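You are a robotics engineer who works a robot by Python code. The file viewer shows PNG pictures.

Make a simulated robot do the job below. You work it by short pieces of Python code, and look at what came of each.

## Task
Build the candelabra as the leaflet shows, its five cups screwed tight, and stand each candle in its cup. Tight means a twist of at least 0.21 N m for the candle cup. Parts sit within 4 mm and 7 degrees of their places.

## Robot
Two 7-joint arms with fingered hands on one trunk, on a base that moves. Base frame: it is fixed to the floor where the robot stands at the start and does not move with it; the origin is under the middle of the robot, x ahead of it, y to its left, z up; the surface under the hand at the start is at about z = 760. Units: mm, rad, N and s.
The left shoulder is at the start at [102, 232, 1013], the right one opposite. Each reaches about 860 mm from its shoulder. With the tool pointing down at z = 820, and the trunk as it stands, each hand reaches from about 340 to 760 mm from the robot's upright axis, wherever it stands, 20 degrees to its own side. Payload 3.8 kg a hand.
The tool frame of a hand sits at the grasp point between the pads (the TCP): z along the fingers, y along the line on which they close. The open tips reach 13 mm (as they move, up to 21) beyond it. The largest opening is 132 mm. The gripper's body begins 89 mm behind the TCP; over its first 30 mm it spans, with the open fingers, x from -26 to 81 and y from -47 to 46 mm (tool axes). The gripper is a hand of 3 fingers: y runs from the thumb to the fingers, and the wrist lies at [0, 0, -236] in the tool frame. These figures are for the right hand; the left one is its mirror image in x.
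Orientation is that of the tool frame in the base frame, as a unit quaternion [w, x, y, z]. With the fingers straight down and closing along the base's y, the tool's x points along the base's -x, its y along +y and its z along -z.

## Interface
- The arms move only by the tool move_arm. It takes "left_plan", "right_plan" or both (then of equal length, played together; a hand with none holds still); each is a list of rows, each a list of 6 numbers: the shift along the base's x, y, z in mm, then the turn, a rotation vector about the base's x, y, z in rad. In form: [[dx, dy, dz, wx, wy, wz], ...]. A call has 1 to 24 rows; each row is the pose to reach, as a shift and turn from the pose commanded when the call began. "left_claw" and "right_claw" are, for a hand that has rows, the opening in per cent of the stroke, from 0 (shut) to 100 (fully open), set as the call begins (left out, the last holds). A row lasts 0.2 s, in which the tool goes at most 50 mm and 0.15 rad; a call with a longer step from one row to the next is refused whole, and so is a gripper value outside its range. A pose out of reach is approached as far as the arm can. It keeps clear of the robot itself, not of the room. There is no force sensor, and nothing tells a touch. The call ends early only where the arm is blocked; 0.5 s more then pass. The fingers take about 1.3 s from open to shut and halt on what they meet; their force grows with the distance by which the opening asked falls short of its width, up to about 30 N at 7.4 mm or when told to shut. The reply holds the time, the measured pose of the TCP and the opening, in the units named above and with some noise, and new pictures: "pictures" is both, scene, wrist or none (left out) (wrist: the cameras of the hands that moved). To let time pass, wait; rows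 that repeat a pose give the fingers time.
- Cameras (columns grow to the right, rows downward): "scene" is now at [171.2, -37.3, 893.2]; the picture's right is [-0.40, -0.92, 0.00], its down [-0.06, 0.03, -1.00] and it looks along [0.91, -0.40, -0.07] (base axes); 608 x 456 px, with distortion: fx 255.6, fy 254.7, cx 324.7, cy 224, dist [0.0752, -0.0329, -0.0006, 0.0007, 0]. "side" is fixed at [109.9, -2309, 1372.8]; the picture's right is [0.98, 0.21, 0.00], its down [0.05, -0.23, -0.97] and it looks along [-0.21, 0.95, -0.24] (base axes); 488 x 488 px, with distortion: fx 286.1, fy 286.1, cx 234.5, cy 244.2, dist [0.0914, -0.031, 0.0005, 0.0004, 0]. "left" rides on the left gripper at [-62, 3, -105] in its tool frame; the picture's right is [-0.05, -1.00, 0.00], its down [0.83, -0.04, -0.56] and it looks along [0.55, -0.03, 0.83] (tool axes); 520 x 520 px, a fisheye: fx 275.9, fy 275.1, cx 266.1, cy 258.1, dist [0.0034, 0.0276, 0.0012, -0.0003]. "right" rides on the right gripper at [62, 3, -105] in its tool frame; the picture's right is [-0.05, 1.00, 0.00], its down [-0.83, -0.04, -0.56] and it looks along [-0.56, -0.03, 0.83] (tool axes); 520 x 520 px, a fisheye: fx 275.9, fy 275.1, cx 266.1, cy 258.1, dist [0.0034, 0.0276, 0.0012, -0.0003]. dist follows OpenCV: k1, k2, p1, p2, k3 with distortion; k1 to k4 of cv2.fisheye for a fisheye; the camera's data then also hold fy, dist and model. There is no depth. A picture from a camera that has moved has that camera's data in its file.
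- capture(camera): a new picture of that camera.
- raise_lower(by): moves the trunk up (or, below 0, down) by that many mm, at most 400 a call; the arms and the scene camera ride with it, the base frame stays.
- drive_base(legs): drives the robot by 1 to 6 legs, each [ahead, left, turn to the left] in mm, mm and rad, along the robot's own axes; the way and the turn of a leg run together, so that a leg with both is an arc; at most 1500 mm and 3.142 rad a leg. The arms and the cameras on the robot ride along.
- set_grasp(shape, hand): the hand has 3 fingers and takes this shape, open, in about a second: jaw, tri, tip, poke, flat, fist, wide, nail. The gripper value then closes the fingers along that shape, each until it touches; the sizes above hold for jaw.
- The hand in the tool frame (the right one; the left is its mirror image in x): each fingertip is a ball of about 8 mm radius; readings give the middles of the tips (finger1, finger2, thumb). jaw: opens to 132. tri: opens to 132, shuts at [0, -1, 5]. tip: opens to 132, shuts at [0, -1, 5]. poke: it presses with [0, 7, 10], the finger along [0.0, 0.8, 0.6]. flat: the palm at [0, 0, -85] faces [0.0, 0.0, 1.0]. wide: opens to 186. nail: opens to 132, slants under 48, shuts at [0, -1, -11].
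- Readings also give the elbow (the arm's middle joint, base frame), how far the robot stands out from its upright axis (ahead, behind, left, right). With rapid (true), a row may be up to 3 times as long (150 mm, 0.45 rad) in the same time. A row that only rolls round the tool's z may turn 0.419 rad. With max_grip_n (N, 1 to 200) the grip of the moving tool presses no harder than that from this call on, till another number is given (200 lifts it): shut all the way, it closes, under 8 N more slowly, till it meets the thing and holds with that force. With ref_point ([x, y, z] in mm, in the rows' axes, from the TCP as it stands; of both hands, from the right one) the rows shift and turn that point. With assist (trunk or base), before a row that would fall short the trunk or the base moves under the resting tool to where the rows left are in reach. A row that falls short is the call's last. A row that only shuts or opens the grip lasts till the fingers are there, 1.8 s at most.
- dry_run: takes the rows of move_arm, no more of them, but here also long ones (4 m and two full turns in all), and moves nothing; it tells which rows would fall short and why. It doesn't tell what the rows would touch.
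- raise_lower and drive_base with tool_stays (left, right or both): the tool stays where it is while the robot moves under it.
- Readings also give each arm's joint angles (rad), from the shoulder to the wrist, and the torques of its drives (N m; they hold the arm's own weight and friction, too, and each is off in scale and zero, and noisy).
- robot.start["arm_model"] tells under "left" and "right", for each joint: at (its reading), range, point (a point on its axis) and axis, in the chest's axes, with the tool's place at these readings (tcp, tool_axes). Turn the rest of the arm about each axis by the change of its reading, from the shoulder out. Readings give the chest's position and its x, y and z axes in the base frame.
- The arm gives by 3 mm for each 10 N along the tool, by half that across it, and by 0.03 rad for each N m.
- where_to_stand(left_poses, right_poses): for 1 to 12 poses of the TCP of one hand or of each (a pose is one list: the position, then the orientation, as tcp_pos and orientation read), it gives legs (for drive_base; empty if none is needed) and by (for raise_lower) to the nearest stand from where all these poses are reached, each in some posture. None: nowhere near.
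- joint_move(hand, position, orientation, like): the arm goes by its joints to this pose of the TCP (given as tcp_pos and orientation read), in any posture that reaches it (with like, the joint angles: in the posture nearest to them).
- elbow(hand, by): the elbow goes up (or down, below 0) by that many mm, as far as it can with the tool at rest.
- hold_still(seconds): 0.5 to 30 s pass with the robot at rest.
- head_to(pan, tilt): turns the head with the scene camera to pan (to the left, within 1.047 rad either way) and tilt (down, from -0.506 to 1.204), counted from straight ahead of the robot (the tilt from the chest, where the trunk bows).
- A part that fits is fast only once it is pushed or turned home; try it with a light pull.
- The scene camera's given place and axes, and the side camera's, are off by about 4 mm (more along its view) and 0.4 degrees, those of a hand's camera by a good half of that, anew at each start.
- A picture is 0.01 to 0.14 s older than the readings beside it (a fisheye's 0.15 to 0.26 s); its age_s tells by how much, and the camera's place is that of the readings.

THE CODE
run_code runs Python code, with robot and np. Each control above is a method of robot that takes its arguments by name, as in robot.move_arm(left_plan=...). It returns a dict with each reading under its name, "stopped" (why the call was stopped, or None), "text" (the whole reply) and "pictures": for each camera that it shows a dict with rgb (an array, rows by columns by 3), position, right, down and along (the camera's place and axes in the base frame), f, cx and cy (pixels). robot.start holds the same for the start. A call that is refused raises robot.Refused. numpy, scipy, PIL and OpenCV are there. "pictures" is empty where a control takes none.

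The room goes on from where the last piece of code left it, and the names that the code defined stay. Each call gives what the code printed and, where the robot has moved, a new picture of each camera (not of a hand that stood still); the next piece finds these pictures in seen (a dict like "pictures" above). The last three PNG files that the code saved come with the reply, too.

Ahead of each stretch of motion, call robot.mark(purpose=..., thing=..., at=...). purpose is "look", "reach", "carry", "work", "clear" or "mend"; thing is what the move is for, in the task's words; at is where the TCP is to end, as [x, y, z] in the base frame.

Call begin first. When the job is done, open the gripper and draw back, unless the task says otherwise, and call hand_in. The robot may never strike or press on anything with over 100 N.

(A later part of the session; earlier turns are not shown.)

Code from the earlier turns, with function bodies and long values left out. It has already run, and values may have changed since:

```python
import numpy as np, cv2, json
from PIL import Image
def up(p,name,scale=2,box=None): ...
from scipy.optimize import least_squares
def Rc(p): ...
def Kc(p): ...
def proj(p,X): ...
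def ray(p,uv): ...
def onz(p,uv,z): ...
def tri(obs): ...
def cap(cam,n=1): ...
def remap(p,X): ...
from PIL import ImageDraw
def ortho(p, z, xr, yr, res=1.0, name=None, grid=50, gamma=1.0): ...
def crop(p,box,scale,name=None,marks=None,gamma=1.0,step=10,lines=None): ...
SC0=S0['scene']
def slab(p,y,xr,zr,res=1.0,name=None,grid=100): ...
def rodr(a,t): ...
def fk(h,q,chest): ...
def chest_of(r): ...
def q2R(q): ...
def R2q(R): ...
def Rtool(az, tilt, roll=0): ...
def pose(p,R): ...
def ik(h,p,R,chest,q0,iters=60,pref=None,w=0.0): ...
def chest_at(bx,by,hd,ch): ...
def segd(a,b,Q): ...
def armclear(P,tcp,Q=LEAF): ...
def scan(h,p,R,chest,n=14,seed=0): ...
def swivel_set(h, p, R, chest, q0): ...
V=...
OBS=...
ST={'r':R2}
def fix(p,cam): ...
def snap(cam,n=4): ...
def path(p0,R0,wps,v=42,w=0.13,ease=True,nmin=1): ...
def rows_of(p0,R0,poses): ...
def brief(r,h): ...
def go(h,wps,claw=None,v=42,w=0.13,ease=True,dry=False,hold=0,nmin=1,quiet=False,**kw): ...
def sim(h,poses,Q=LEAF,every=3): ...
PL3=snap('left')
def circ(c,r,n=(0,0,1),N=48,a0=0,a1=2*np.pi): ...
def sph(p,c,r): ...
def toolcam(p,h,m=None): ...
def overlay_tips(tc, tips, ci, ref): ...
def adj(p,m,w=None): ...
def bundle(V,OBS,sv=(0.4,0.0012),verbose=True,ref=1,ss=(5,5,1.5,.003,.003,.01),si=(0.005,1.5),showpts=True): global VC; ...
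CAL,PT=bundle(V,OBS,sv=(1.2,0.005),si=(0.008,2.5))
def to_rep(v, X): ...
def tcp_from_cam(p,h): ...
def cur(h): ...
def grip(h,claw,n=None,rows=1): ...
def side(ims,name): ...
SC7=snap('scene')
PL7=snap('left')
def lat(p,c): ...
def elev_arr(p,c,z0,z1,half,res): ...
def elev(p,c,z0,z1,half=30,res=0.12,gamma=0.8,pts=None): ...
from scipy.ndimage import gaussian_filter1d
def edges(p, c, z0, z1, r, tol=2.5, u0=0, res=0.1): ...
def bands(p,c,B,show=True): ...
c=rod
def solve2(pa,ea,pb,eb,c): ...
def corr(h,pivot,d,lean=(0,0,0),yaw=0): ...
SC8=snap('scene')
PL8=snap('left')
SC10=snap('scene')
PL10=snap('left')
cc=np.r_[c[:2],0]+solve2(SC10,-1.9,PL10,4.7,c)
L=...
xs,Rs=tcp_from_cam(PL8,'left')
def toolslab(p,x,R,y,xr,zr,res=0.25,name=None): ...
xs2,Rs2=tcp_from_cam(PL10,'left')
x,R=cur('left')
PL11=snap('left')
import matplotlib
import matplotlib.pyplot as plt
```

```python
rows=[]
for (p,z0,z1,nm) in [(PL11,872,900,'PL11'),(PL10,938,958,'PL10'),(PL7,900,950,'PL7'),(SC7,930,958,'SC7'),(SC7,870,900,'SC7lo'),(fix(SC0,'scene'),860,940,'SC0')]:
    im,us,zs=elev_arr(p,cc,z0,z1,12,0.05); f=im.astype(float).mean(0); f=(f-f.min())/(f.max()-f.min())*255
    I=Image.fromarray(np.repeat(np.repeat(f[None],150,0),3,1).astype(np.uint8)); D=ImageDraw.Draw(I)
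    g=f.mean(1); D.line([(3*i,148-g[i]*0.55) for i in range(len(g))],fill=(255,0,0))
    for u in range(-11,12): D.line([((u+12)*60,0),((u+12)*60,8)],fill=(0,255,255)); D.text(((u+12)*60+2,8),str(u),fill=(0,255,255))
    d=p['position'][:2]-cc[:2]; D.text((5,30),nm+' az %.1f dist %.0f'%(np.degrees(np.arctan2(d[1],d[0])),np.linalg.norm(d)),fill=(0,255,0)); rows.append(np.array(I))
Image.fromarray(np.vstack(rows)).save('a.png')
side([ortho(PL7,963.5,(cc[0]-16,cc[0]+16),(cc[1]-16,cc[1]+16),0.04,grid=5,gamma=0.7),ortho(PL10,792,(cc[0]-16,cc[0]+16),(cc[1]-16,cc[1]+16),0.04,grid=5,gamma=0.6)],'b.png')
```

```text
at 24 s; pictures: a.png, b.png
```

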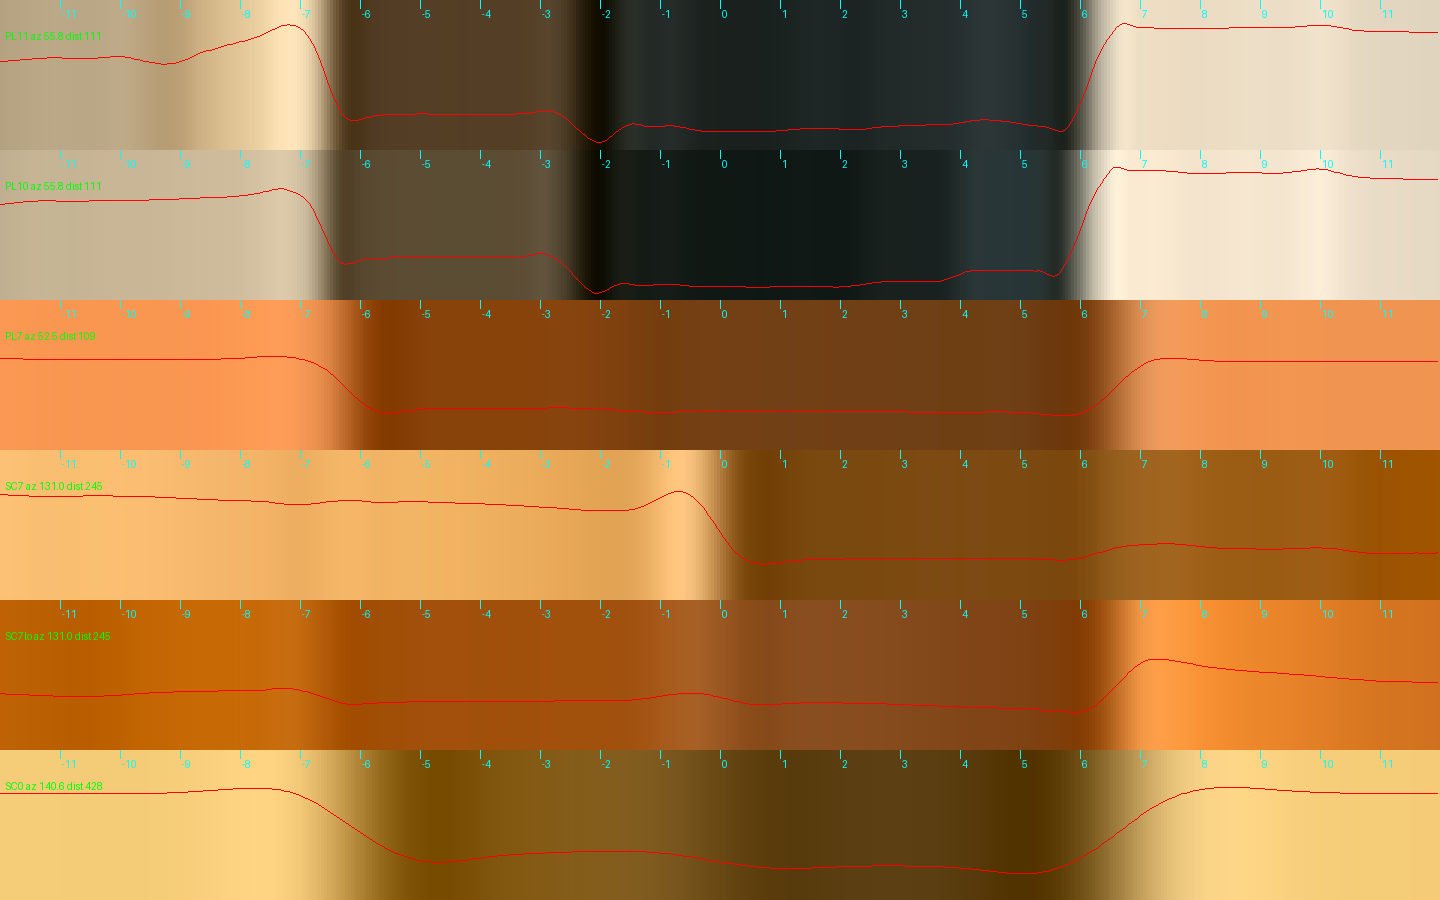

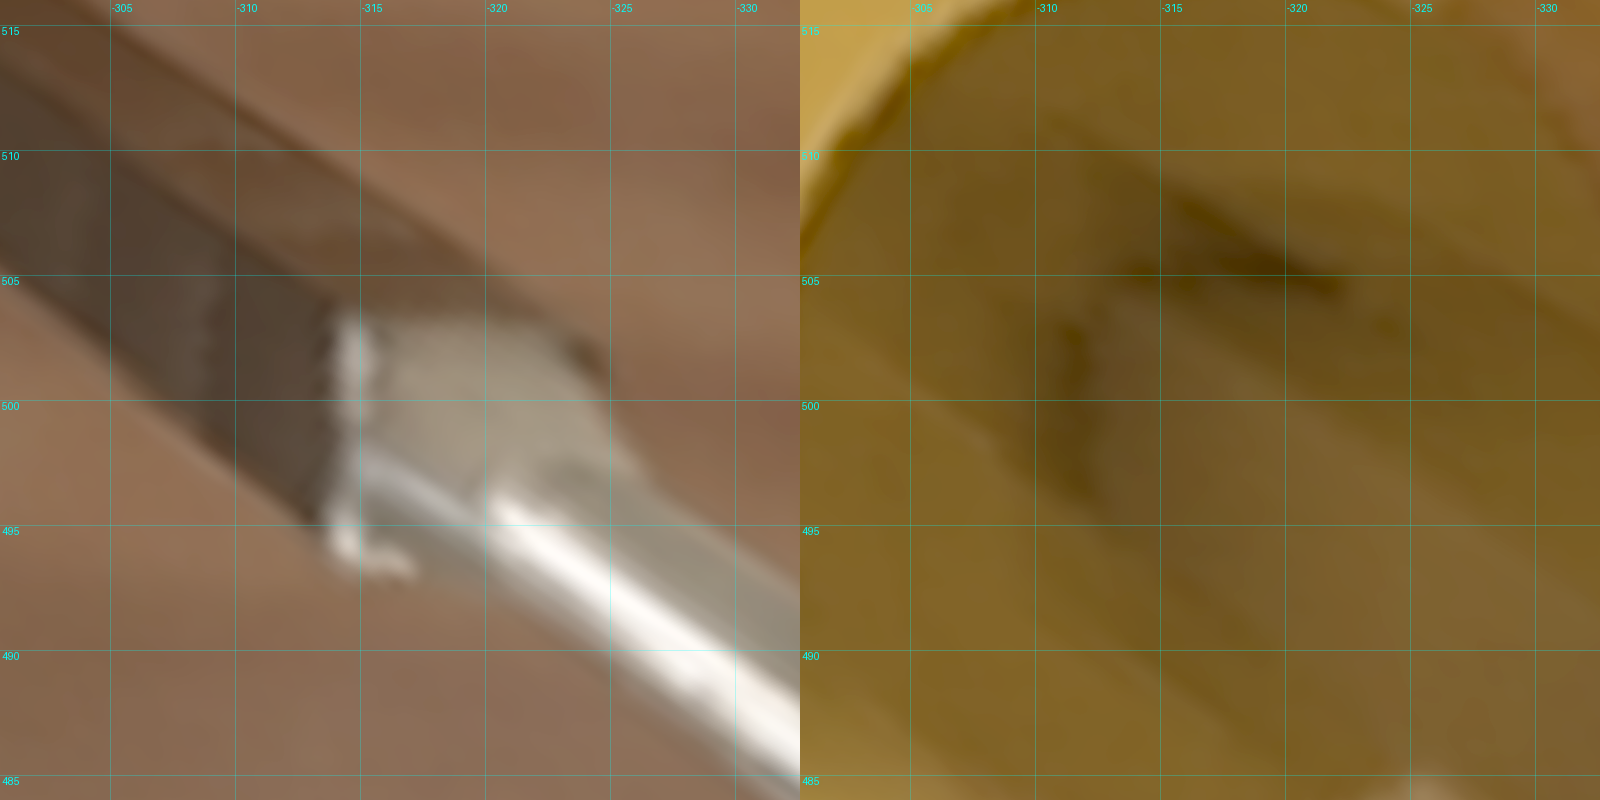

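```python
def go(h,wps,claw=None,v=42,w=0.13,ease=True,dry=False,hold=0,pre=0,nmin=1,quiet=False,**kw):
    p0,R0=cur(h); poses=[(p0,R0)]*pre+path(p0,R0,wps,v,w,ease,nmin); poses+= [poses[-1]]*hold
    if dry:
        sim(h,poses); idx=np.unique(np.linspace(0,len(poses)-1,min(24,len(poses))).round().astype(int))
        print(len(poses),'rows',robot.dry_run(**{h+'_plan':rows_of(p0,R0,[poses[i] for i in idx])})['text'].split('\n')[0]); return poses
    nch=int(np.ceil(len(poses)/24)); k=int(np.ceil(len(poses)/nch))
    for i in range(0,len(poses),k):
        ch=poses[i:i+k]; a={h+'_plan':rows_of(p0,R0,ch)}
        if claw is not None and i==0: a[h+'_claw']=float(claw)
        r=robot.move_arm(**a,**kw); ST['r']=r; p0,R0=ch[-1]
        if r['stopped']: break
    if not quiet or r['stopped']: brief(r,h)
    return r
RL=Rtool(-120.1,20,180)
gl=np.r_[PT['hubL'][:2],779]-4.5*RL[:,2]
x,R=cur('left')
W1=[(x-60*R[:,2],R)]
W2=[((600,-200,950),Rtool(-123,30,180)),((760,10,930),Rtool(-121,23,180)),(gl-75*RL[:,2],RL)]
ps=go('left',W1+W2,dry=True)
```

```text
0 [ 507. -307.  848.] [ 1.8   0.89 -1.57  1.94 -1.53  0.66  1.3 ] elb [ 670.   79. 1132.] clr 62 err 0.0 0.0
3 [ 562. -241.  930.] [ 1.88  1.17 -1.47  2.02 -1.23  0.86  1.09] elb [ 666.  158. 1183.] clr 83 err 0.0 0.0
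6 [ 638. -153.  949.] [ 1.85  1.42 -1.43  1.97 -1.07  1.04  0.81] elb [ 646.  234. 1195.] clr 89 err 0.0 0.0
9 [709. -56. 940.] [ 1.77  1.6  -1.44  1.84 -0.99  1.17  0.5 ] elb [ 618.  288. 1197.] clr 92 err 0.0 0.0
12 [782.  37. 921.] [ 1.69  1.67 -1.47  1.58 -0.95  1.28  0.18] elb [ 606.  308. 1193.] clr 91 err 0.0 0.0
15 [851. 116. 864.] [ 1.56  1.57 -1.51  1.18 -0.9   1.31 -0.16] elb [ 623.  291. 1164.] clr 76 err 0.0 0.0
16 [861. 127. 854.] [ 1.54  1.54 -1.52  1.1  -0.89  1.32 -0.22] elb [ 627.  286. 1157.] clr 72 err 0.0 0.0
17 rows every row is in reach
at 24 s; pictures: scene, side
```

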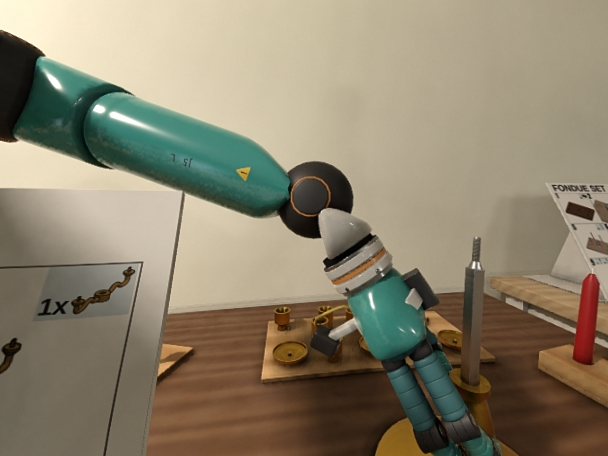

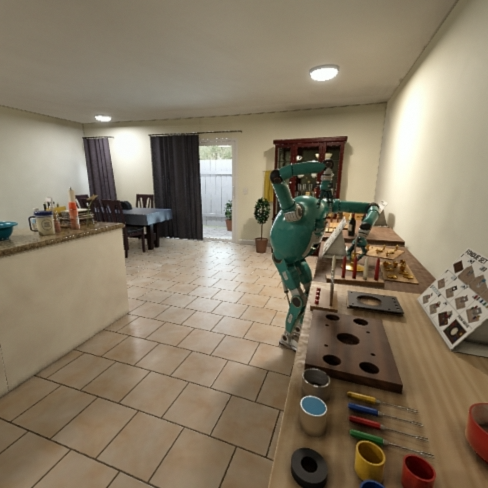

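```python
robot.mark(purpose="clear",thing="vase-shaped stem part",at=W1[0][0].tolist())
r=go('left',W1,claw=45,pre=2,v=35,quiet=True)
robot.mark(purpose="reach",thing="long arm",at=gl.tolist())
r=go('left',W2)
PL12=snap('left'); SC12=snap('scene')
up(PL12,'a.png',3)
```

```text
left t 30.2 stop None tcp [863.9 124.3 852.6] z [-0.177 -0.297 -0.938] y [-0.863  0.505  0.003] w 58.5 
   q [ 1.53  1.52 -1.48  1.08 -0.9   1.34 -0.21] elb [629.2, 282.2, 1152.1] leafclear 68 tau [8.64, 7.0, 2.2, -0.68, 0.02, 0.02, 0.03]
   NOTE ["left joints allow a turn about the tool's z of: [2.793, -3.316]"]
at 30 s; pictures: scene, left, side, a.png
```

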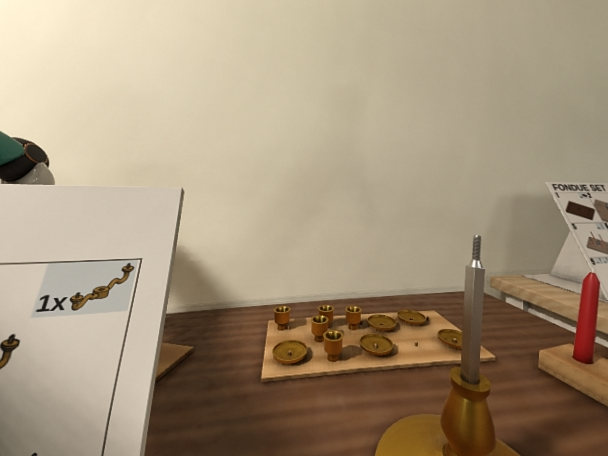

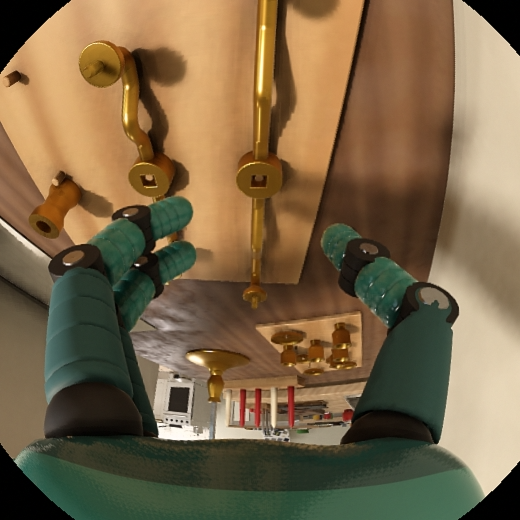

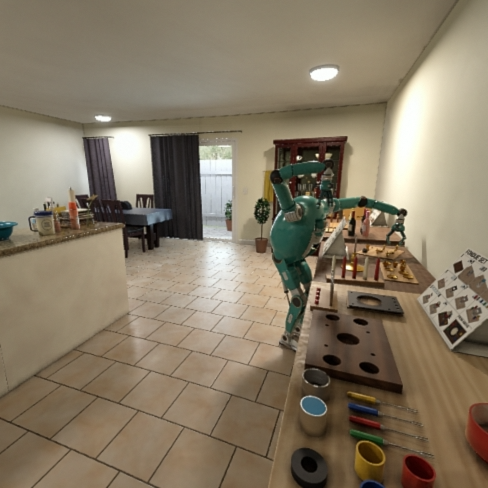

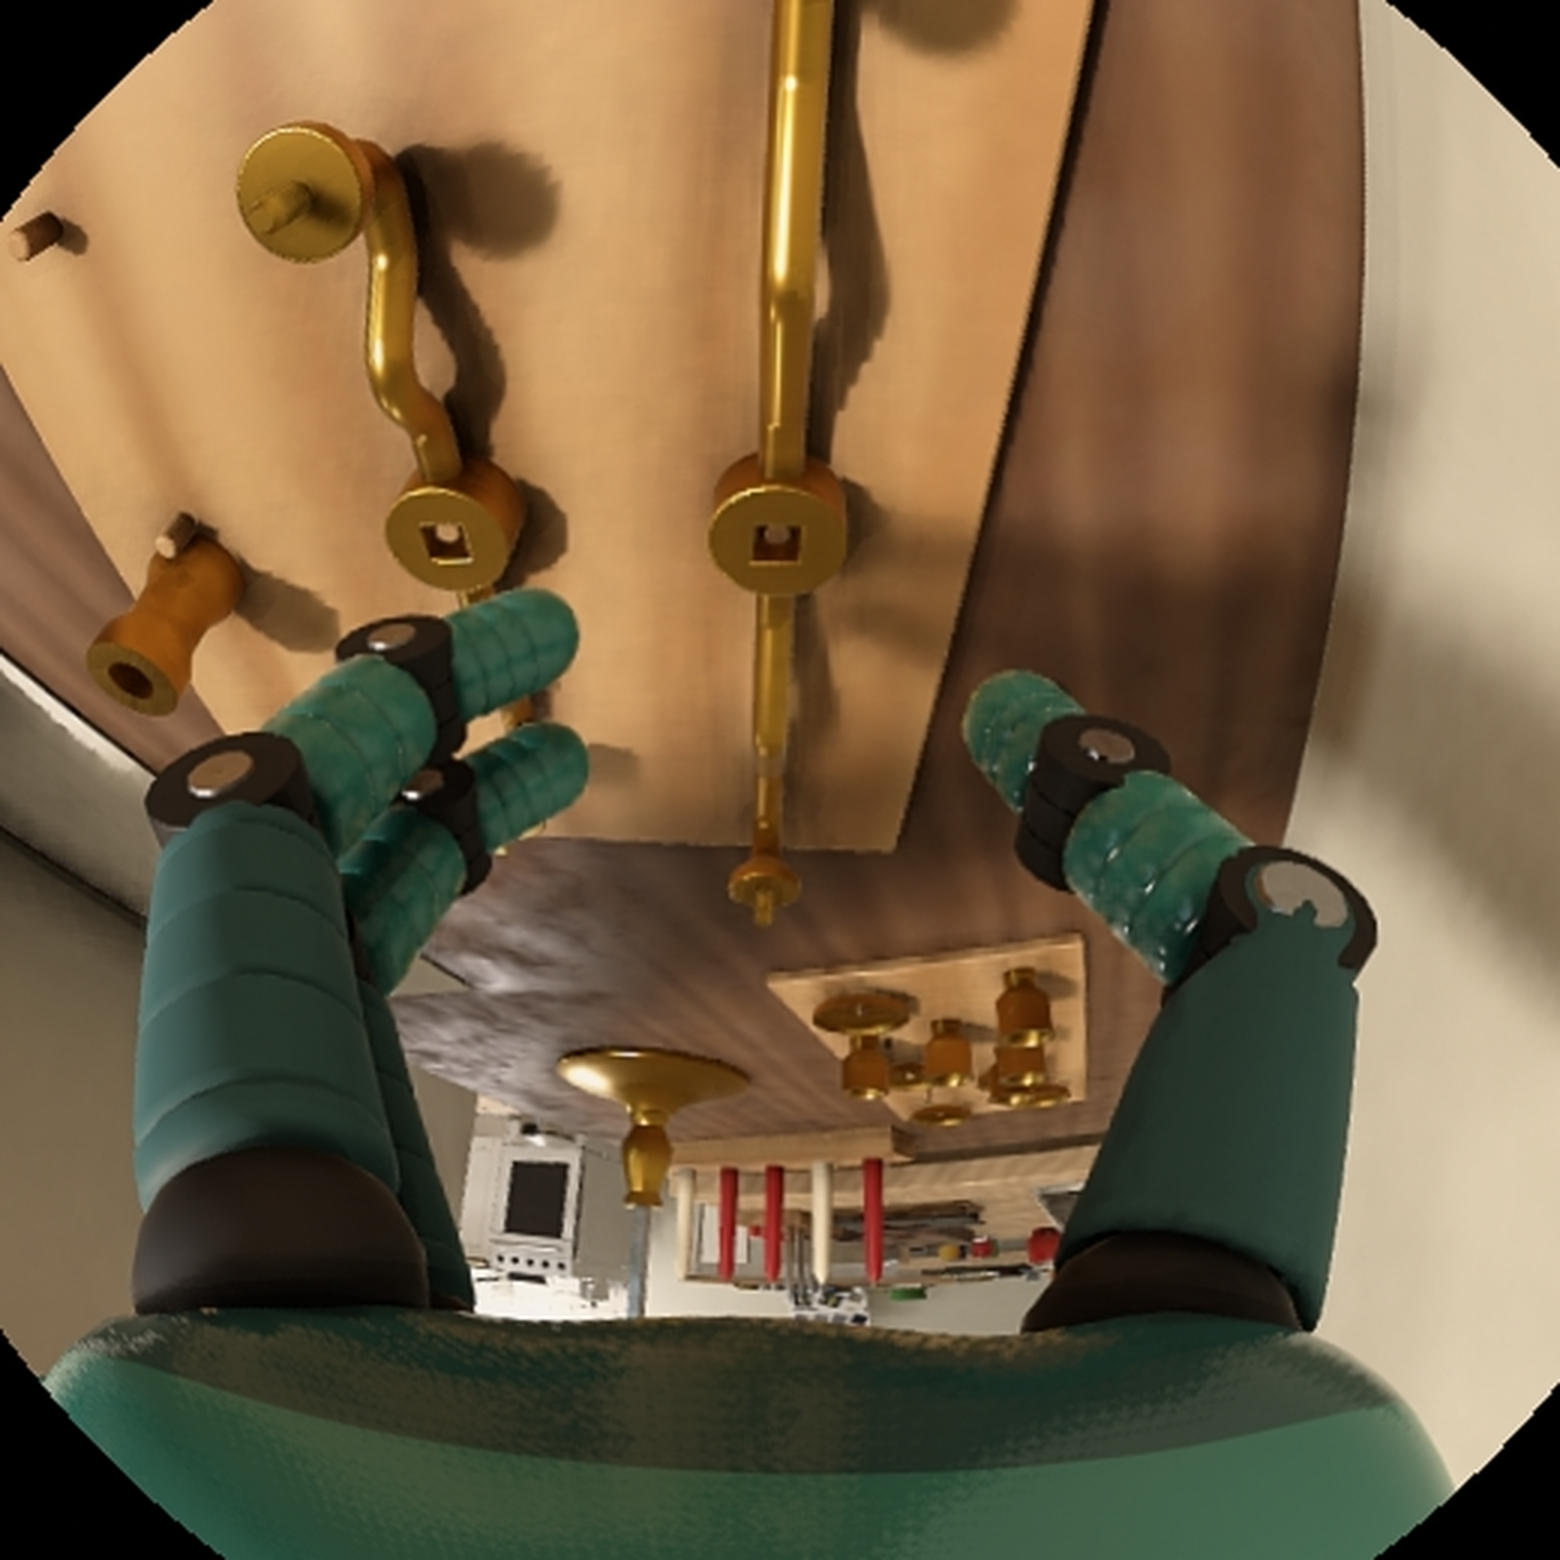

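```python
from scipy.ndimage import map_coordinates
def feat(p):
    if 'F' not in p:
        f=p['rgb'].astype(float); p['F']=np.concatenate([f,1.5*(f[...,:1]-f[...,1:2]),1.5*(f[...,1:2]-f[...,2:3])],2)
    return p['F']
def edge_search(p,uv,nrm,tol,pol=0):
    t=np.arange(-tol-1.5,tol+1.51,0.25); S=uv[:,None,:]+t[None,:,None]*nrm[:,None,:]; F=feat(p)
    tg=np.stack([-nrm[:,1],nrm[:,0]],1)[:,None,:]
    prof=sum(np.stack([map_coordinates(F[...,k],[(S+o*tg)[...,1],(S+o*tg)[...,0]],order=1,mode='nearest') for k in range(F.shape[2])],-1) for o in (-0.7,0,0.7))/3
    G=gaussian_filter1d(prof,2.5,axis=1,order=1); g=np.linalg.norm(G,axis=2)
    if pol: g=g*(pol*G[...,:3].sum(2)>0)
    g2=g*(np.abs(t)<=tol); i=g2.argmax(1); n=np.arange(len(i)); a,b,c_=g[n,i-1],g[n,i],g[n,i+1]
    dd=np.clip(0.5*(a-c_)/np.minimum(a-2*b+c_,-1e-6),-1,1)
    return uv+(t[i]+0.25*dd)[:,None]*nrm,b
def fitcirc(views,c,r,free='xyr',tols=(4,2.5,1.5),arc=None,n=(0,0,1),pol=0,N=60,verbose=True):
    if isinstance(views,dict): views=[views]
    P=np.r_[np.array(c,float),r]; idx=['xyzr'.index(k) for k in free]
    a0,a1=(0,2*np.pi*(1-1/N)) if arc is None else np.radians(arc)
    for tol in tols:
        E=[]
        for p in views:
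            uv=proj(p,circ(P[:3],P[3],n,N,a0,a1)); uv2=proj(p,circ(P[:3],P[3],n,N,a0+.01,a1+.01)); tg=uv2-uv; tg/=np.linalg.norm(tg,axis=1,keepdims=True); nr=np.stack([tg[:,1],-tg[:,0]],1)
            nr*=np.sign(((uv-proj(p,P[:3]))*nr).sum(1))[:,None]
            e,w=edge_search(p,uv,nr,tol,pol); w=np.minimum(w/np.median(w),1.3); E.append((p,e,nr,w))
        def res(x):
            Q=P.copy(); Q[idx]=x
            return np.concatenate([((proj(p,circ(Q[:3],Q[3],n,N,a0,a1))-e)*nr).sum(1)*w for p,e,nr,w in E])
        so=least_squares(res,P[idx],loss='cauchy',f_scale=0.35); P[idx]=so.x
    if verbose: print('circle',P.round(2),'med res',np.median(np.abs(so.fun)).round(2))
    return P
h0=onz(PL12,(258.5,180),782.8); H=fitcirc(PL12,h0,16)
hs=fitcirc(PL12,onz(PL12,(148,179),782.8),16)
ortho(PL12,782.8,(H[0]-30,H[0]+30),(H[1]-30,H[1]+30),0.07,'b.png',grid=5)
L=[circ(H[:3],H[3]),circ([H[0],H[1],766.4],H[3]),circ(hs[:3],hs[3])]
e=np.array([np.cos(np.radians(60)),np.sin(np.radians(60)),0]); L.append((np.r_[H[:2],775]+np.linspace(-130,130,40)[:,None]*e,1))
L+=[(circ(np.r_[H[:2],812]+k*128*e,11.5),1) for k in (-1,)]
crop(PL12,(115,0,330,320),4.5,'a.png',lines=L)
```

```text
circle [851.32 107.96 782.8   15.52] med res 0.26
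circle [783.74 146.53 782.8   15.63] med res 0.15
at 30 s; pictures: b.png, a.png
```

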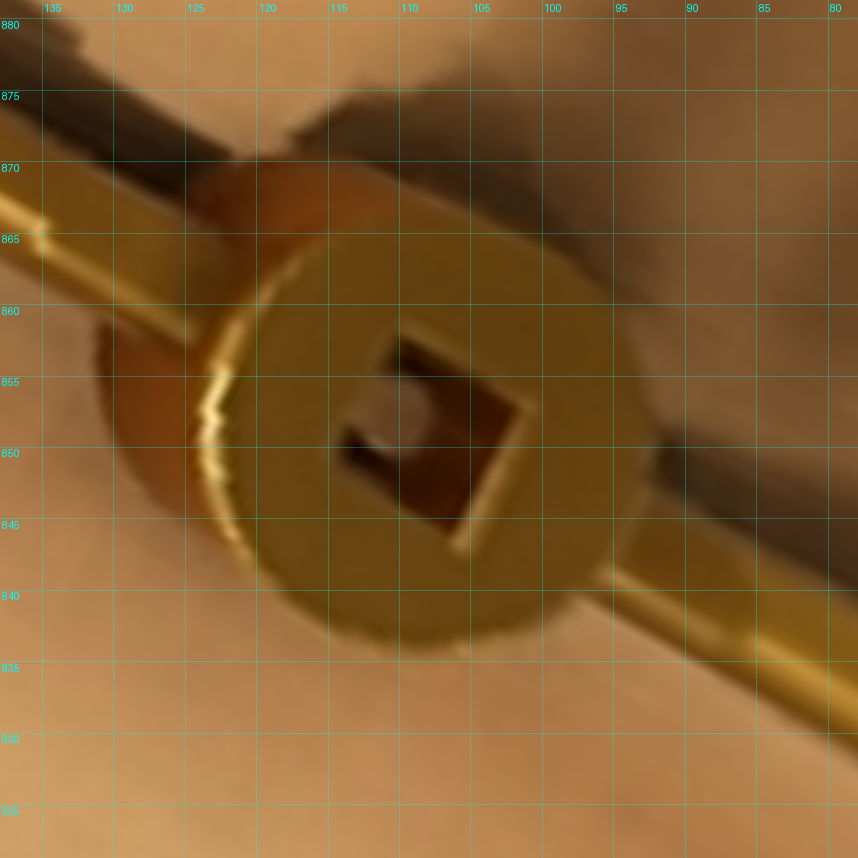

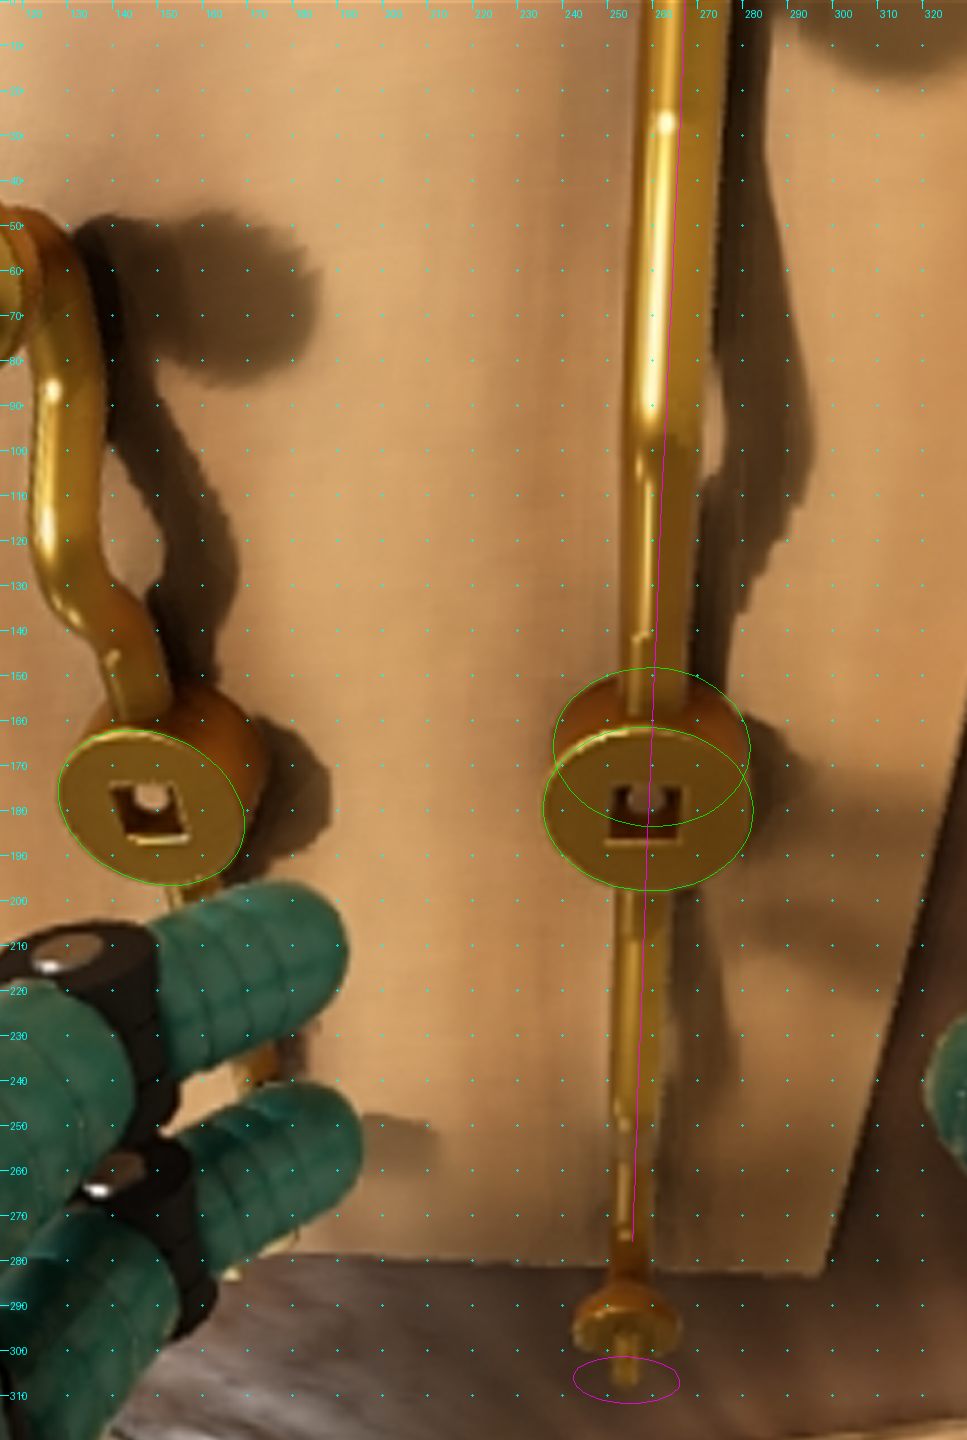

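```python
crop(PL12,(235,265,375,385),9,'a.png',gamma=0.8)
crop(PL12,(20,165,180,245),9,'b.png',gamma=0.8)
pl3=fix(PL3['raw'],'left')
a=fitcirc(VC['PL3'],PT['hubL'],16); b=fitcirc(VC['PL3'],PT['hubS'],16)
print(proj(PL12,H[:3]),proj(PL12,hs[:3]),proj(VC['PL3'],a[:3]),proj(VC['PL3'],b[:3]),PL12['position'])
```

```text
circle [848.08 101.61 782.85  18.57] med res 0.42
circle [778.74 143.36 783.11  15.89] med res 0.14
[259.034 180.719] [148.359 180.328] [352.798 157.31 ] [285.677 151.907] [909.501 205.965 929.9  ]
at 30 s; pictures: a.png, b.png
```

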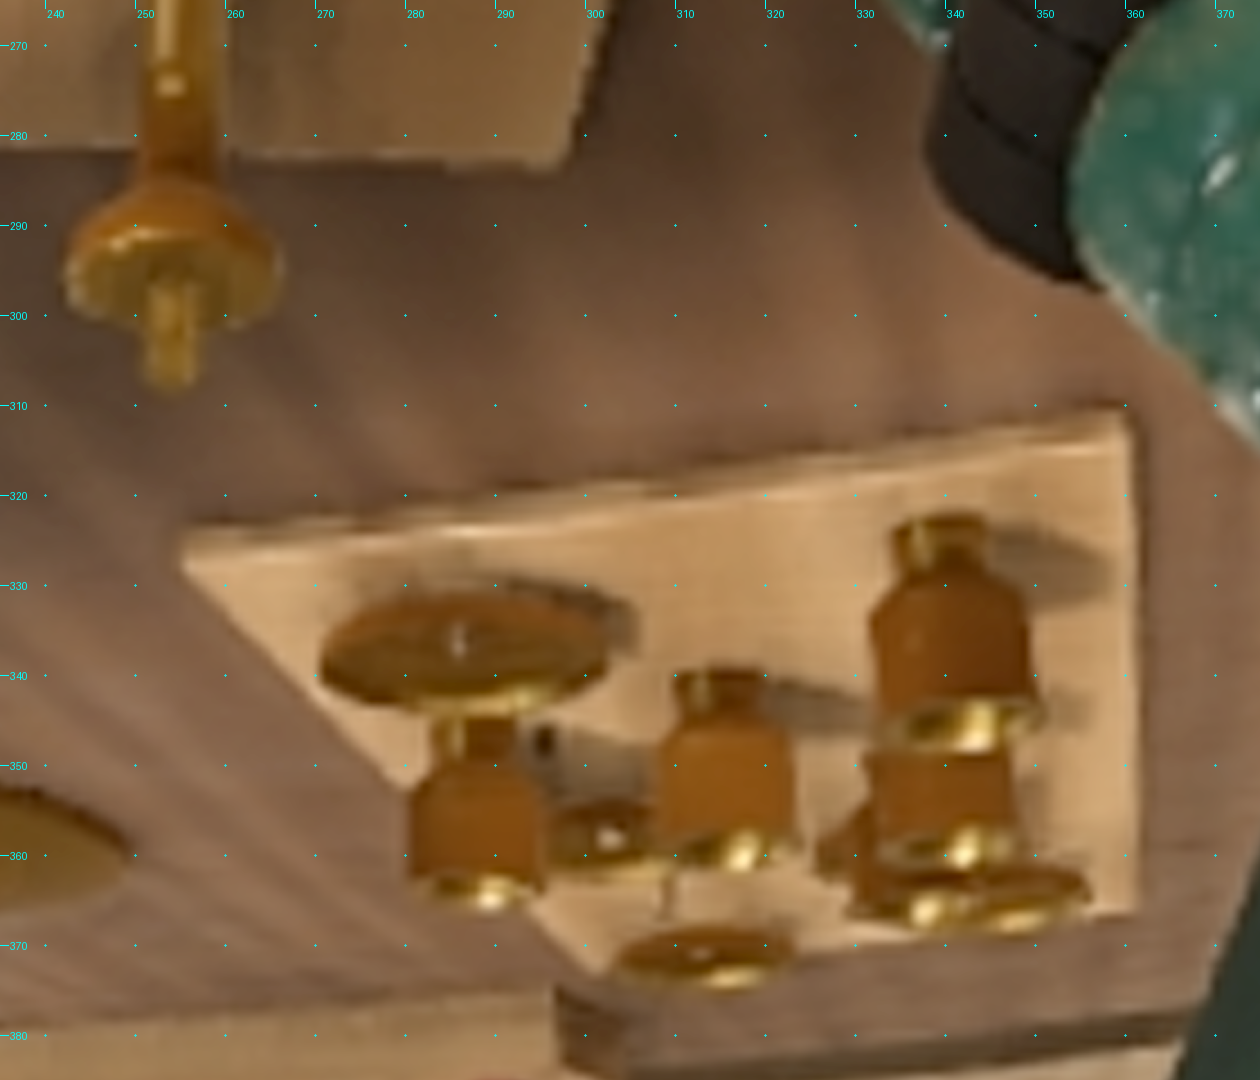

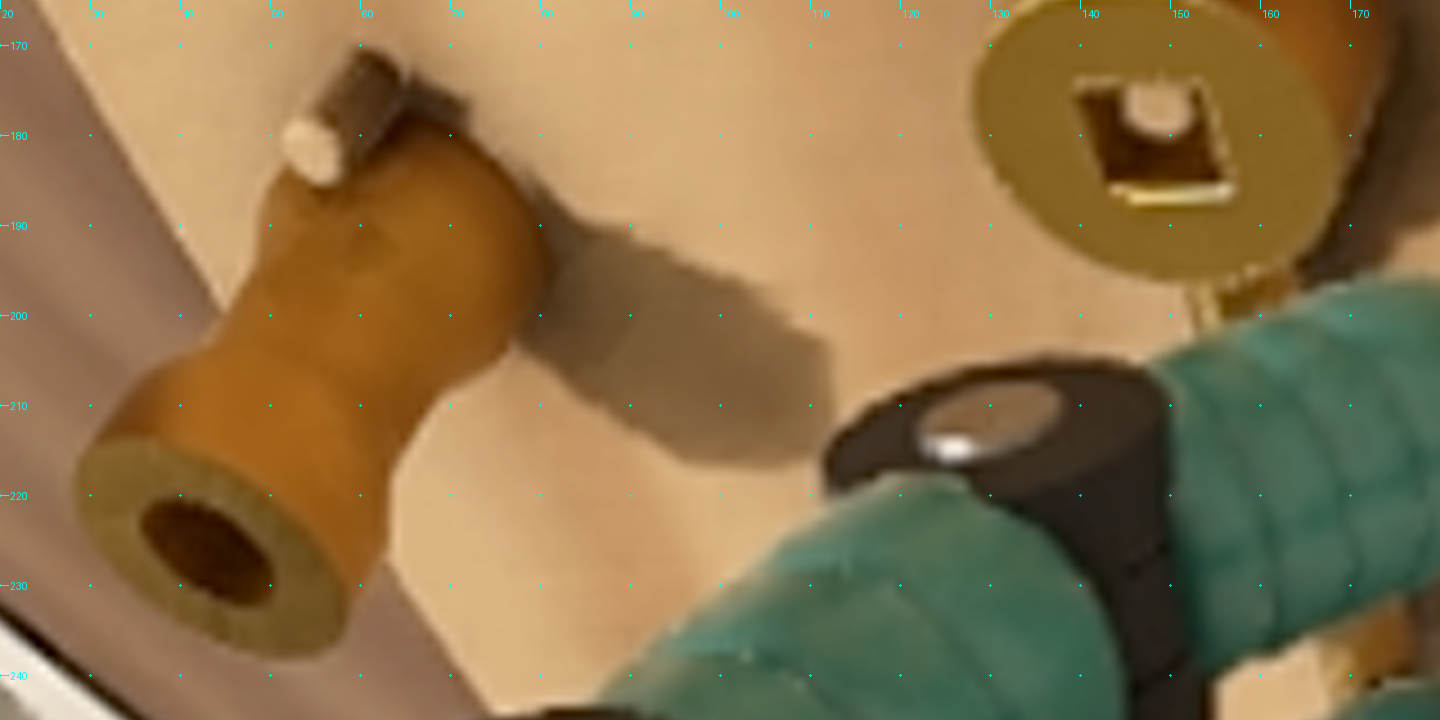

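```python
V['PL12']=(PL12['raw'],'left',1)
for n,uv in {'T2a':(254.8,327.6),'T2c':(360.6,314.7),'T2b':(301,373.2),'T2d':(361.3,366.4),'T1b':(297.5,283.7),'neck':(42.9,226.4),'hubL':(258.8,180.7),'hubS':(148.4,180.3),'c1':(342,345.6),'c4':(315.8,359.5),'c5':(287.6,363.8),'p2pin':(302.7,358)}.items(): OBS[n]['PL12']=uv
CAL,PT=bundle(V,OBS,sv=(1.8,0.006),si=(0.004,1.0))
print(to_rep('PL12',PT['hubL']),to_rep('PL12',np.r_[PT['hubL'][:2],PT['T1b'][2]]))
```

```text
cost 82.11057978081247
scene [ 6.63 -0.98  1.43] [-0.13 -0.02 -0.37] [ 0.002 -0.322 -0.401] sd [2.  1.6 2.2] [0.24 0.23 0.22] [0.003 0.682 0.782]
left [1.58 0.53 0.48] [0.03 0.16 0.04] [ 0.    -1.034 -0.103] sd [0.6 0.5 0.9] [0.16 0.18 0.14] [0.002 0.821 0.676]
right [-1.11 -2.15 -0.79] [-0.05  0.11  0.13] [ 0.001 -0.532 -0.066] sd [0.7 0.6 0.9] [0.19 0.2  0.16] [0.003 0.89  0.86 ]
stand [[-1.81, -3.47, -0.04], [-0.0, 0.0, 0.0]] [[0.1, -0.1, -0.01], [0.0, -0.0, 0.0]]
SC0 rms 0.29 [0.51 0.72 0.18] [-0.03  0.16 -0.  ]
SC2 rms 0.17 [-0.83 -3.04  0.15] [-0.24  0.08  0.06]
PR0 rms 0.15 [-0.37 -0.9  -0.47] [ 0.06 -0.24  0.01]
PR1 rms 0.3 [-0.01 -1.38 -0.72] [0.01 0.07 0.05]
PL0 rms 0.1 [ 0.38  0.17 -0.29] [ 0.01  0.01 -0.16]
PL1 rms 0.3 [-0.74  0.91  1.28] [-0.19 -0.03 -0.06]
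PL2 rms 0.17 [-0.85  5.16 -0.64] [ 0.08 -0.06  0.85]
PL3 rms 0.25 [ 1.   -1.   -0.08] [-0.19 -0.02 -0.02]
PL4 rms 0.23 [ 2.6   1.73 -0.55] [ 0.28 -0.16 -0.2 ]
PL12 rms 0.2 [-1.41 -1.12  1.22] [-0.26  0.16 -0.01]
T2a [ 695.1 -161.7  765.4] [1.3 1.5 1.3]
T2b [ 635.5 -528.   765.4] [2.  2.4 1.3]
T2c [ 863.1 -189.3  765.5] [1.5 1.6 1.3]
T2d [ 803.3 -556.8  765.5] [2.2 2.6 1.3]
c1 [ 824.2 -211.3  802.6] [1.4 1.6 1.3]
c2 [ 802.8 -294.6  802.5] [1.6 1.8 1.3]
c3 [ 782.2 -344.4  802.6] [1.6 1.9 1.3]
c4 [ 762.4 -269.4  802.6] [1.5 1.7 1.3]
c5 [ 705.1 -274.   802.7] [1.5 1.7 1.3]
rodtop [ 501.8 -321.5  990.6] [1.7 1.9 1.1]
rodbase [ 501.8 -321.5  791.3] [1.7 1.9 1.3]
pin [ 695.1 -422.8  773.5] [1.8 2.1 1.4]
p1pin [ 730.9 -209.1  773. ] [1.4 1.6 1.3]
p2pin [ 707.5 -351.6  773.2] [1.6 1.9 1.3]
T1a [585.3  71.5 765.5] [1.2 1.3 1.3]
T1b [810.3 -60.  765.4] [1.2 1.4 1.3]
neck [688.9 176.  811.2] [1.1 1.1 1.2]
ball [653.7  85.7 800.3] [1.1 1.2 1.2]
vase [745.9 267.9 841.4] [1.2 1.2 1.2]
hubL [848.3 104.6 782. ] [1.2 1.2 1.3]
hubS [779.7 144.2 782.1] [1.1 1.2 1.3]
T1d [746.8 347.7 765.5] [1.3 1.3 1.3]
T1c [971.8 217.6 765.4] [1.6 1.4 1.3]
[850.167 106.381 780.141] [850.214 106.455 763.61 ]
at 30 s; pictures: none, as the robot has not moved
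```

```python
hb=to_rep('PL12',PT['hubL']); RL=Rtool(-120.2,20,180)
gl=np.r_[hb[:2],hb[2]-4+1.5]-5.5*RL[:,2]-1.5*RL[:,1]
r=go('left',[(gl,RL)],v=26)
PL13=snap('left')
H=fitcirc(PL13,hb,15.9,free='xyz'); x,R=cur('left'); print('hub top in tool',(H[:3]-x)@R,'want',((np.r_[hb[:2],hb[2]]-(gl-[0,0,1.5]))@RL))
crop(PL13,(130,130,390,370),5,'a.png',lines=[circ(H[:3],H[3]),circ(H[:3]-[0,0,16.5],H[3])],gamma=0.8)
```

```text
left t 31.5 stop None tcp [854.7 109.5 786.2] z [-0.168 -0.291 -0.942] y [-0.867  0.498  0.001] w 59.0 
   q [ 1.42  1.44 -1.52  1.08 -0.87  1.18 -0.23] elb [635.9, 270.7, 1125.9] leafclear 58 tau [5.89, 4.09, 0.23, -0.17, -0.21, -0.4, -0.04]
   NOTE ["left joints allow a turn about the tool's z of: [2.793, -3.316]"]
circle [851.6  108.95 785.71  15.9 ] med res 0.32
hub top in tool [2.269 3.526 0.419] want [1.368 1.5   1.741]
at 31 s; pictures: scene, left, side, a.png
```

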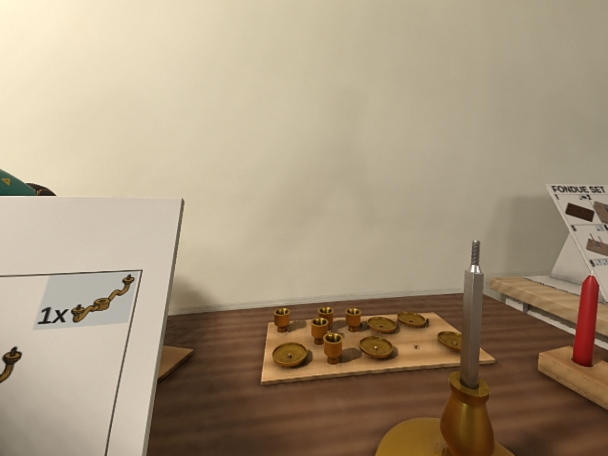

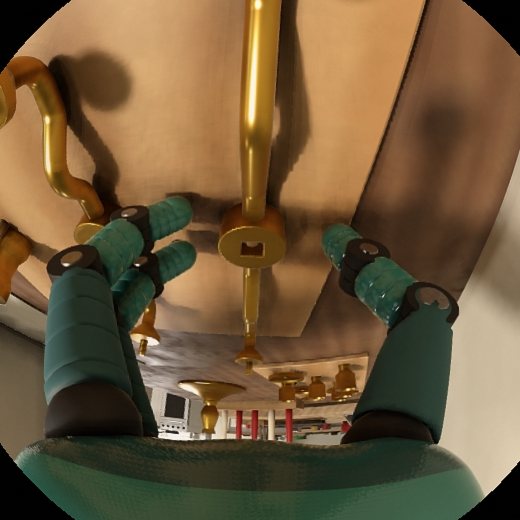

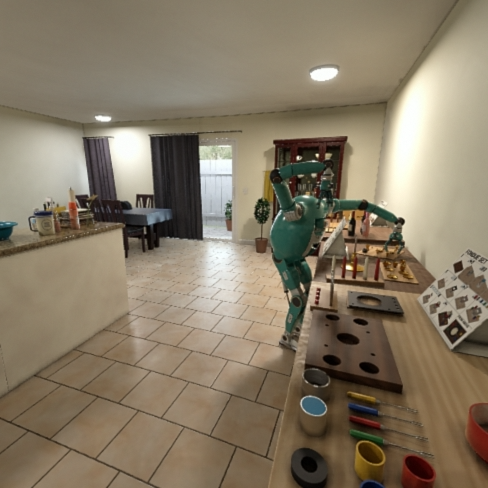

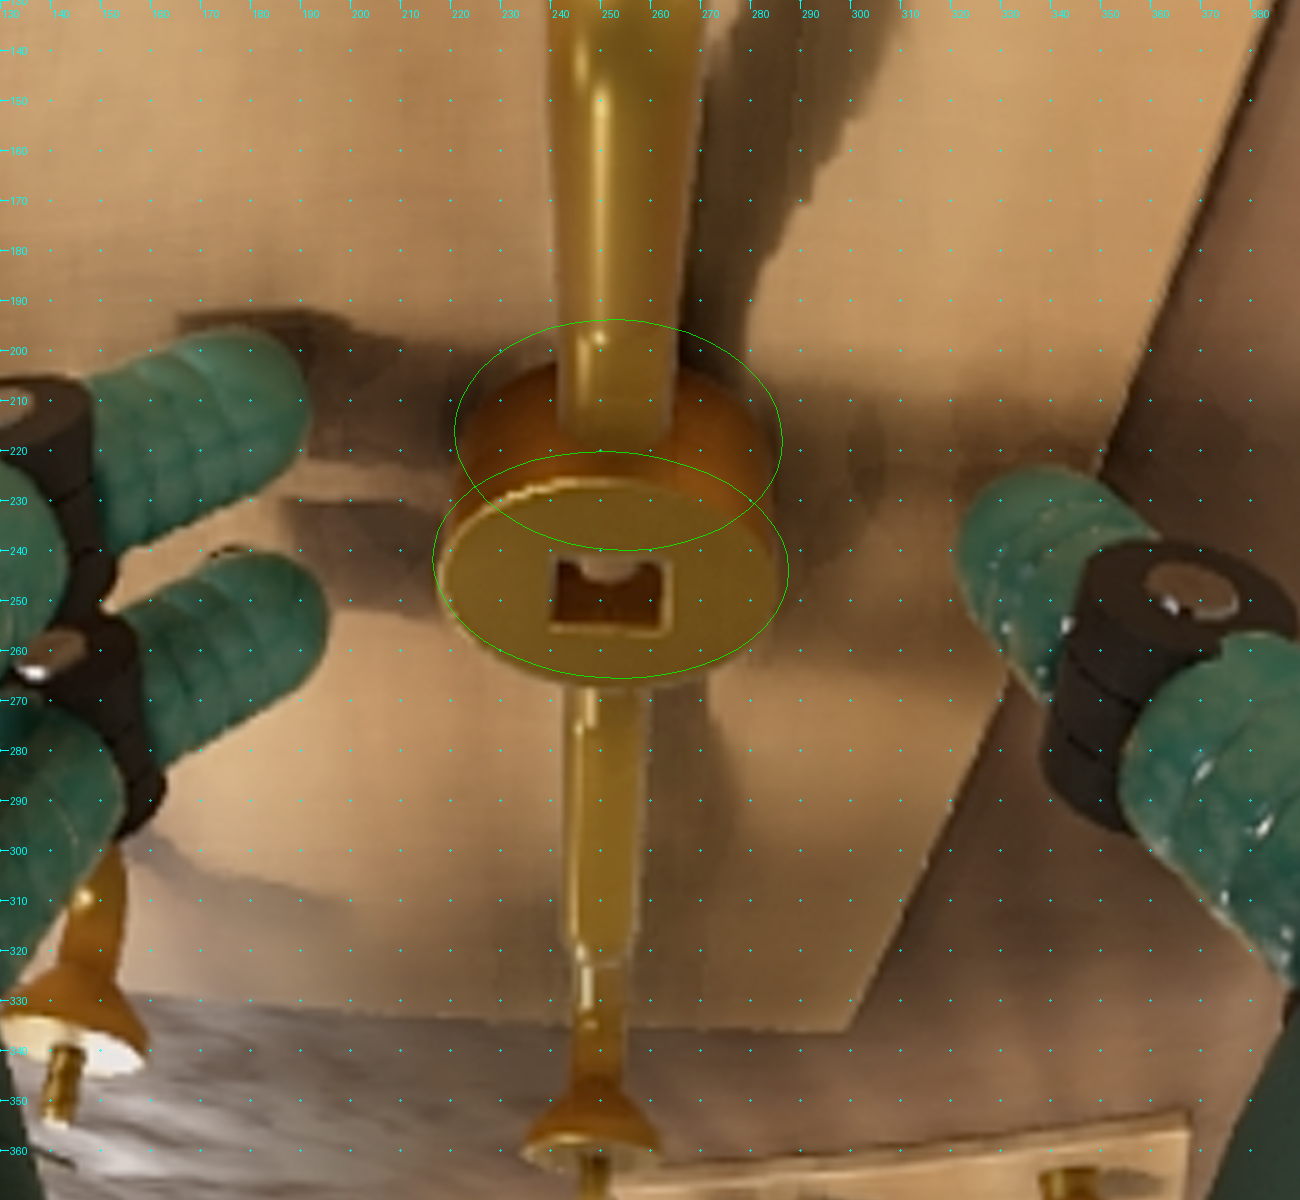

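```python
def from_size(p,uv,rpx,r):
    return p['position']+ray(p,uv)*r/np.sin(rpx/p['f'])
h0=from_size(PL13,(251.3,247),33.7,16); print(h0)
H=fitcirc(PL13,h0,15.9,free='xyz',tols=(2,1.5)); x,R=cur('left'); print('tcp',x,'hub top in tool',(H[:3]-x)@R)
tips=np.array(ST['r']['left_fingertips'])@R.T+x; print(tips)
print(ST['r']['chest position'])
crop(PL13,(130,130,390,370),5,'a.png',lines=[circ(H[:3],H[3]),circ(H[:3]-[0,0,16],H[3]),circ(H[:3]-[0,0,14],H[3])]+[(sph(PL13,t,7.5),1) for t in tips],gamma=0.8)
```

```text
[847.753 103.151 781.158]
circle [848.52 104.28 783.24  15.9 ] med res 0.16
tcp [855.79  109.173 785.332] hub top in tool [6.693 3.862 4.629]
[[828.414 136.818 776.877]
 [817.099 116.501 784.91 ]
 [887.757  88.74  781.475]]
[185.5, -53.9, 1124.3]
at 31 s; pictures: a.png
```

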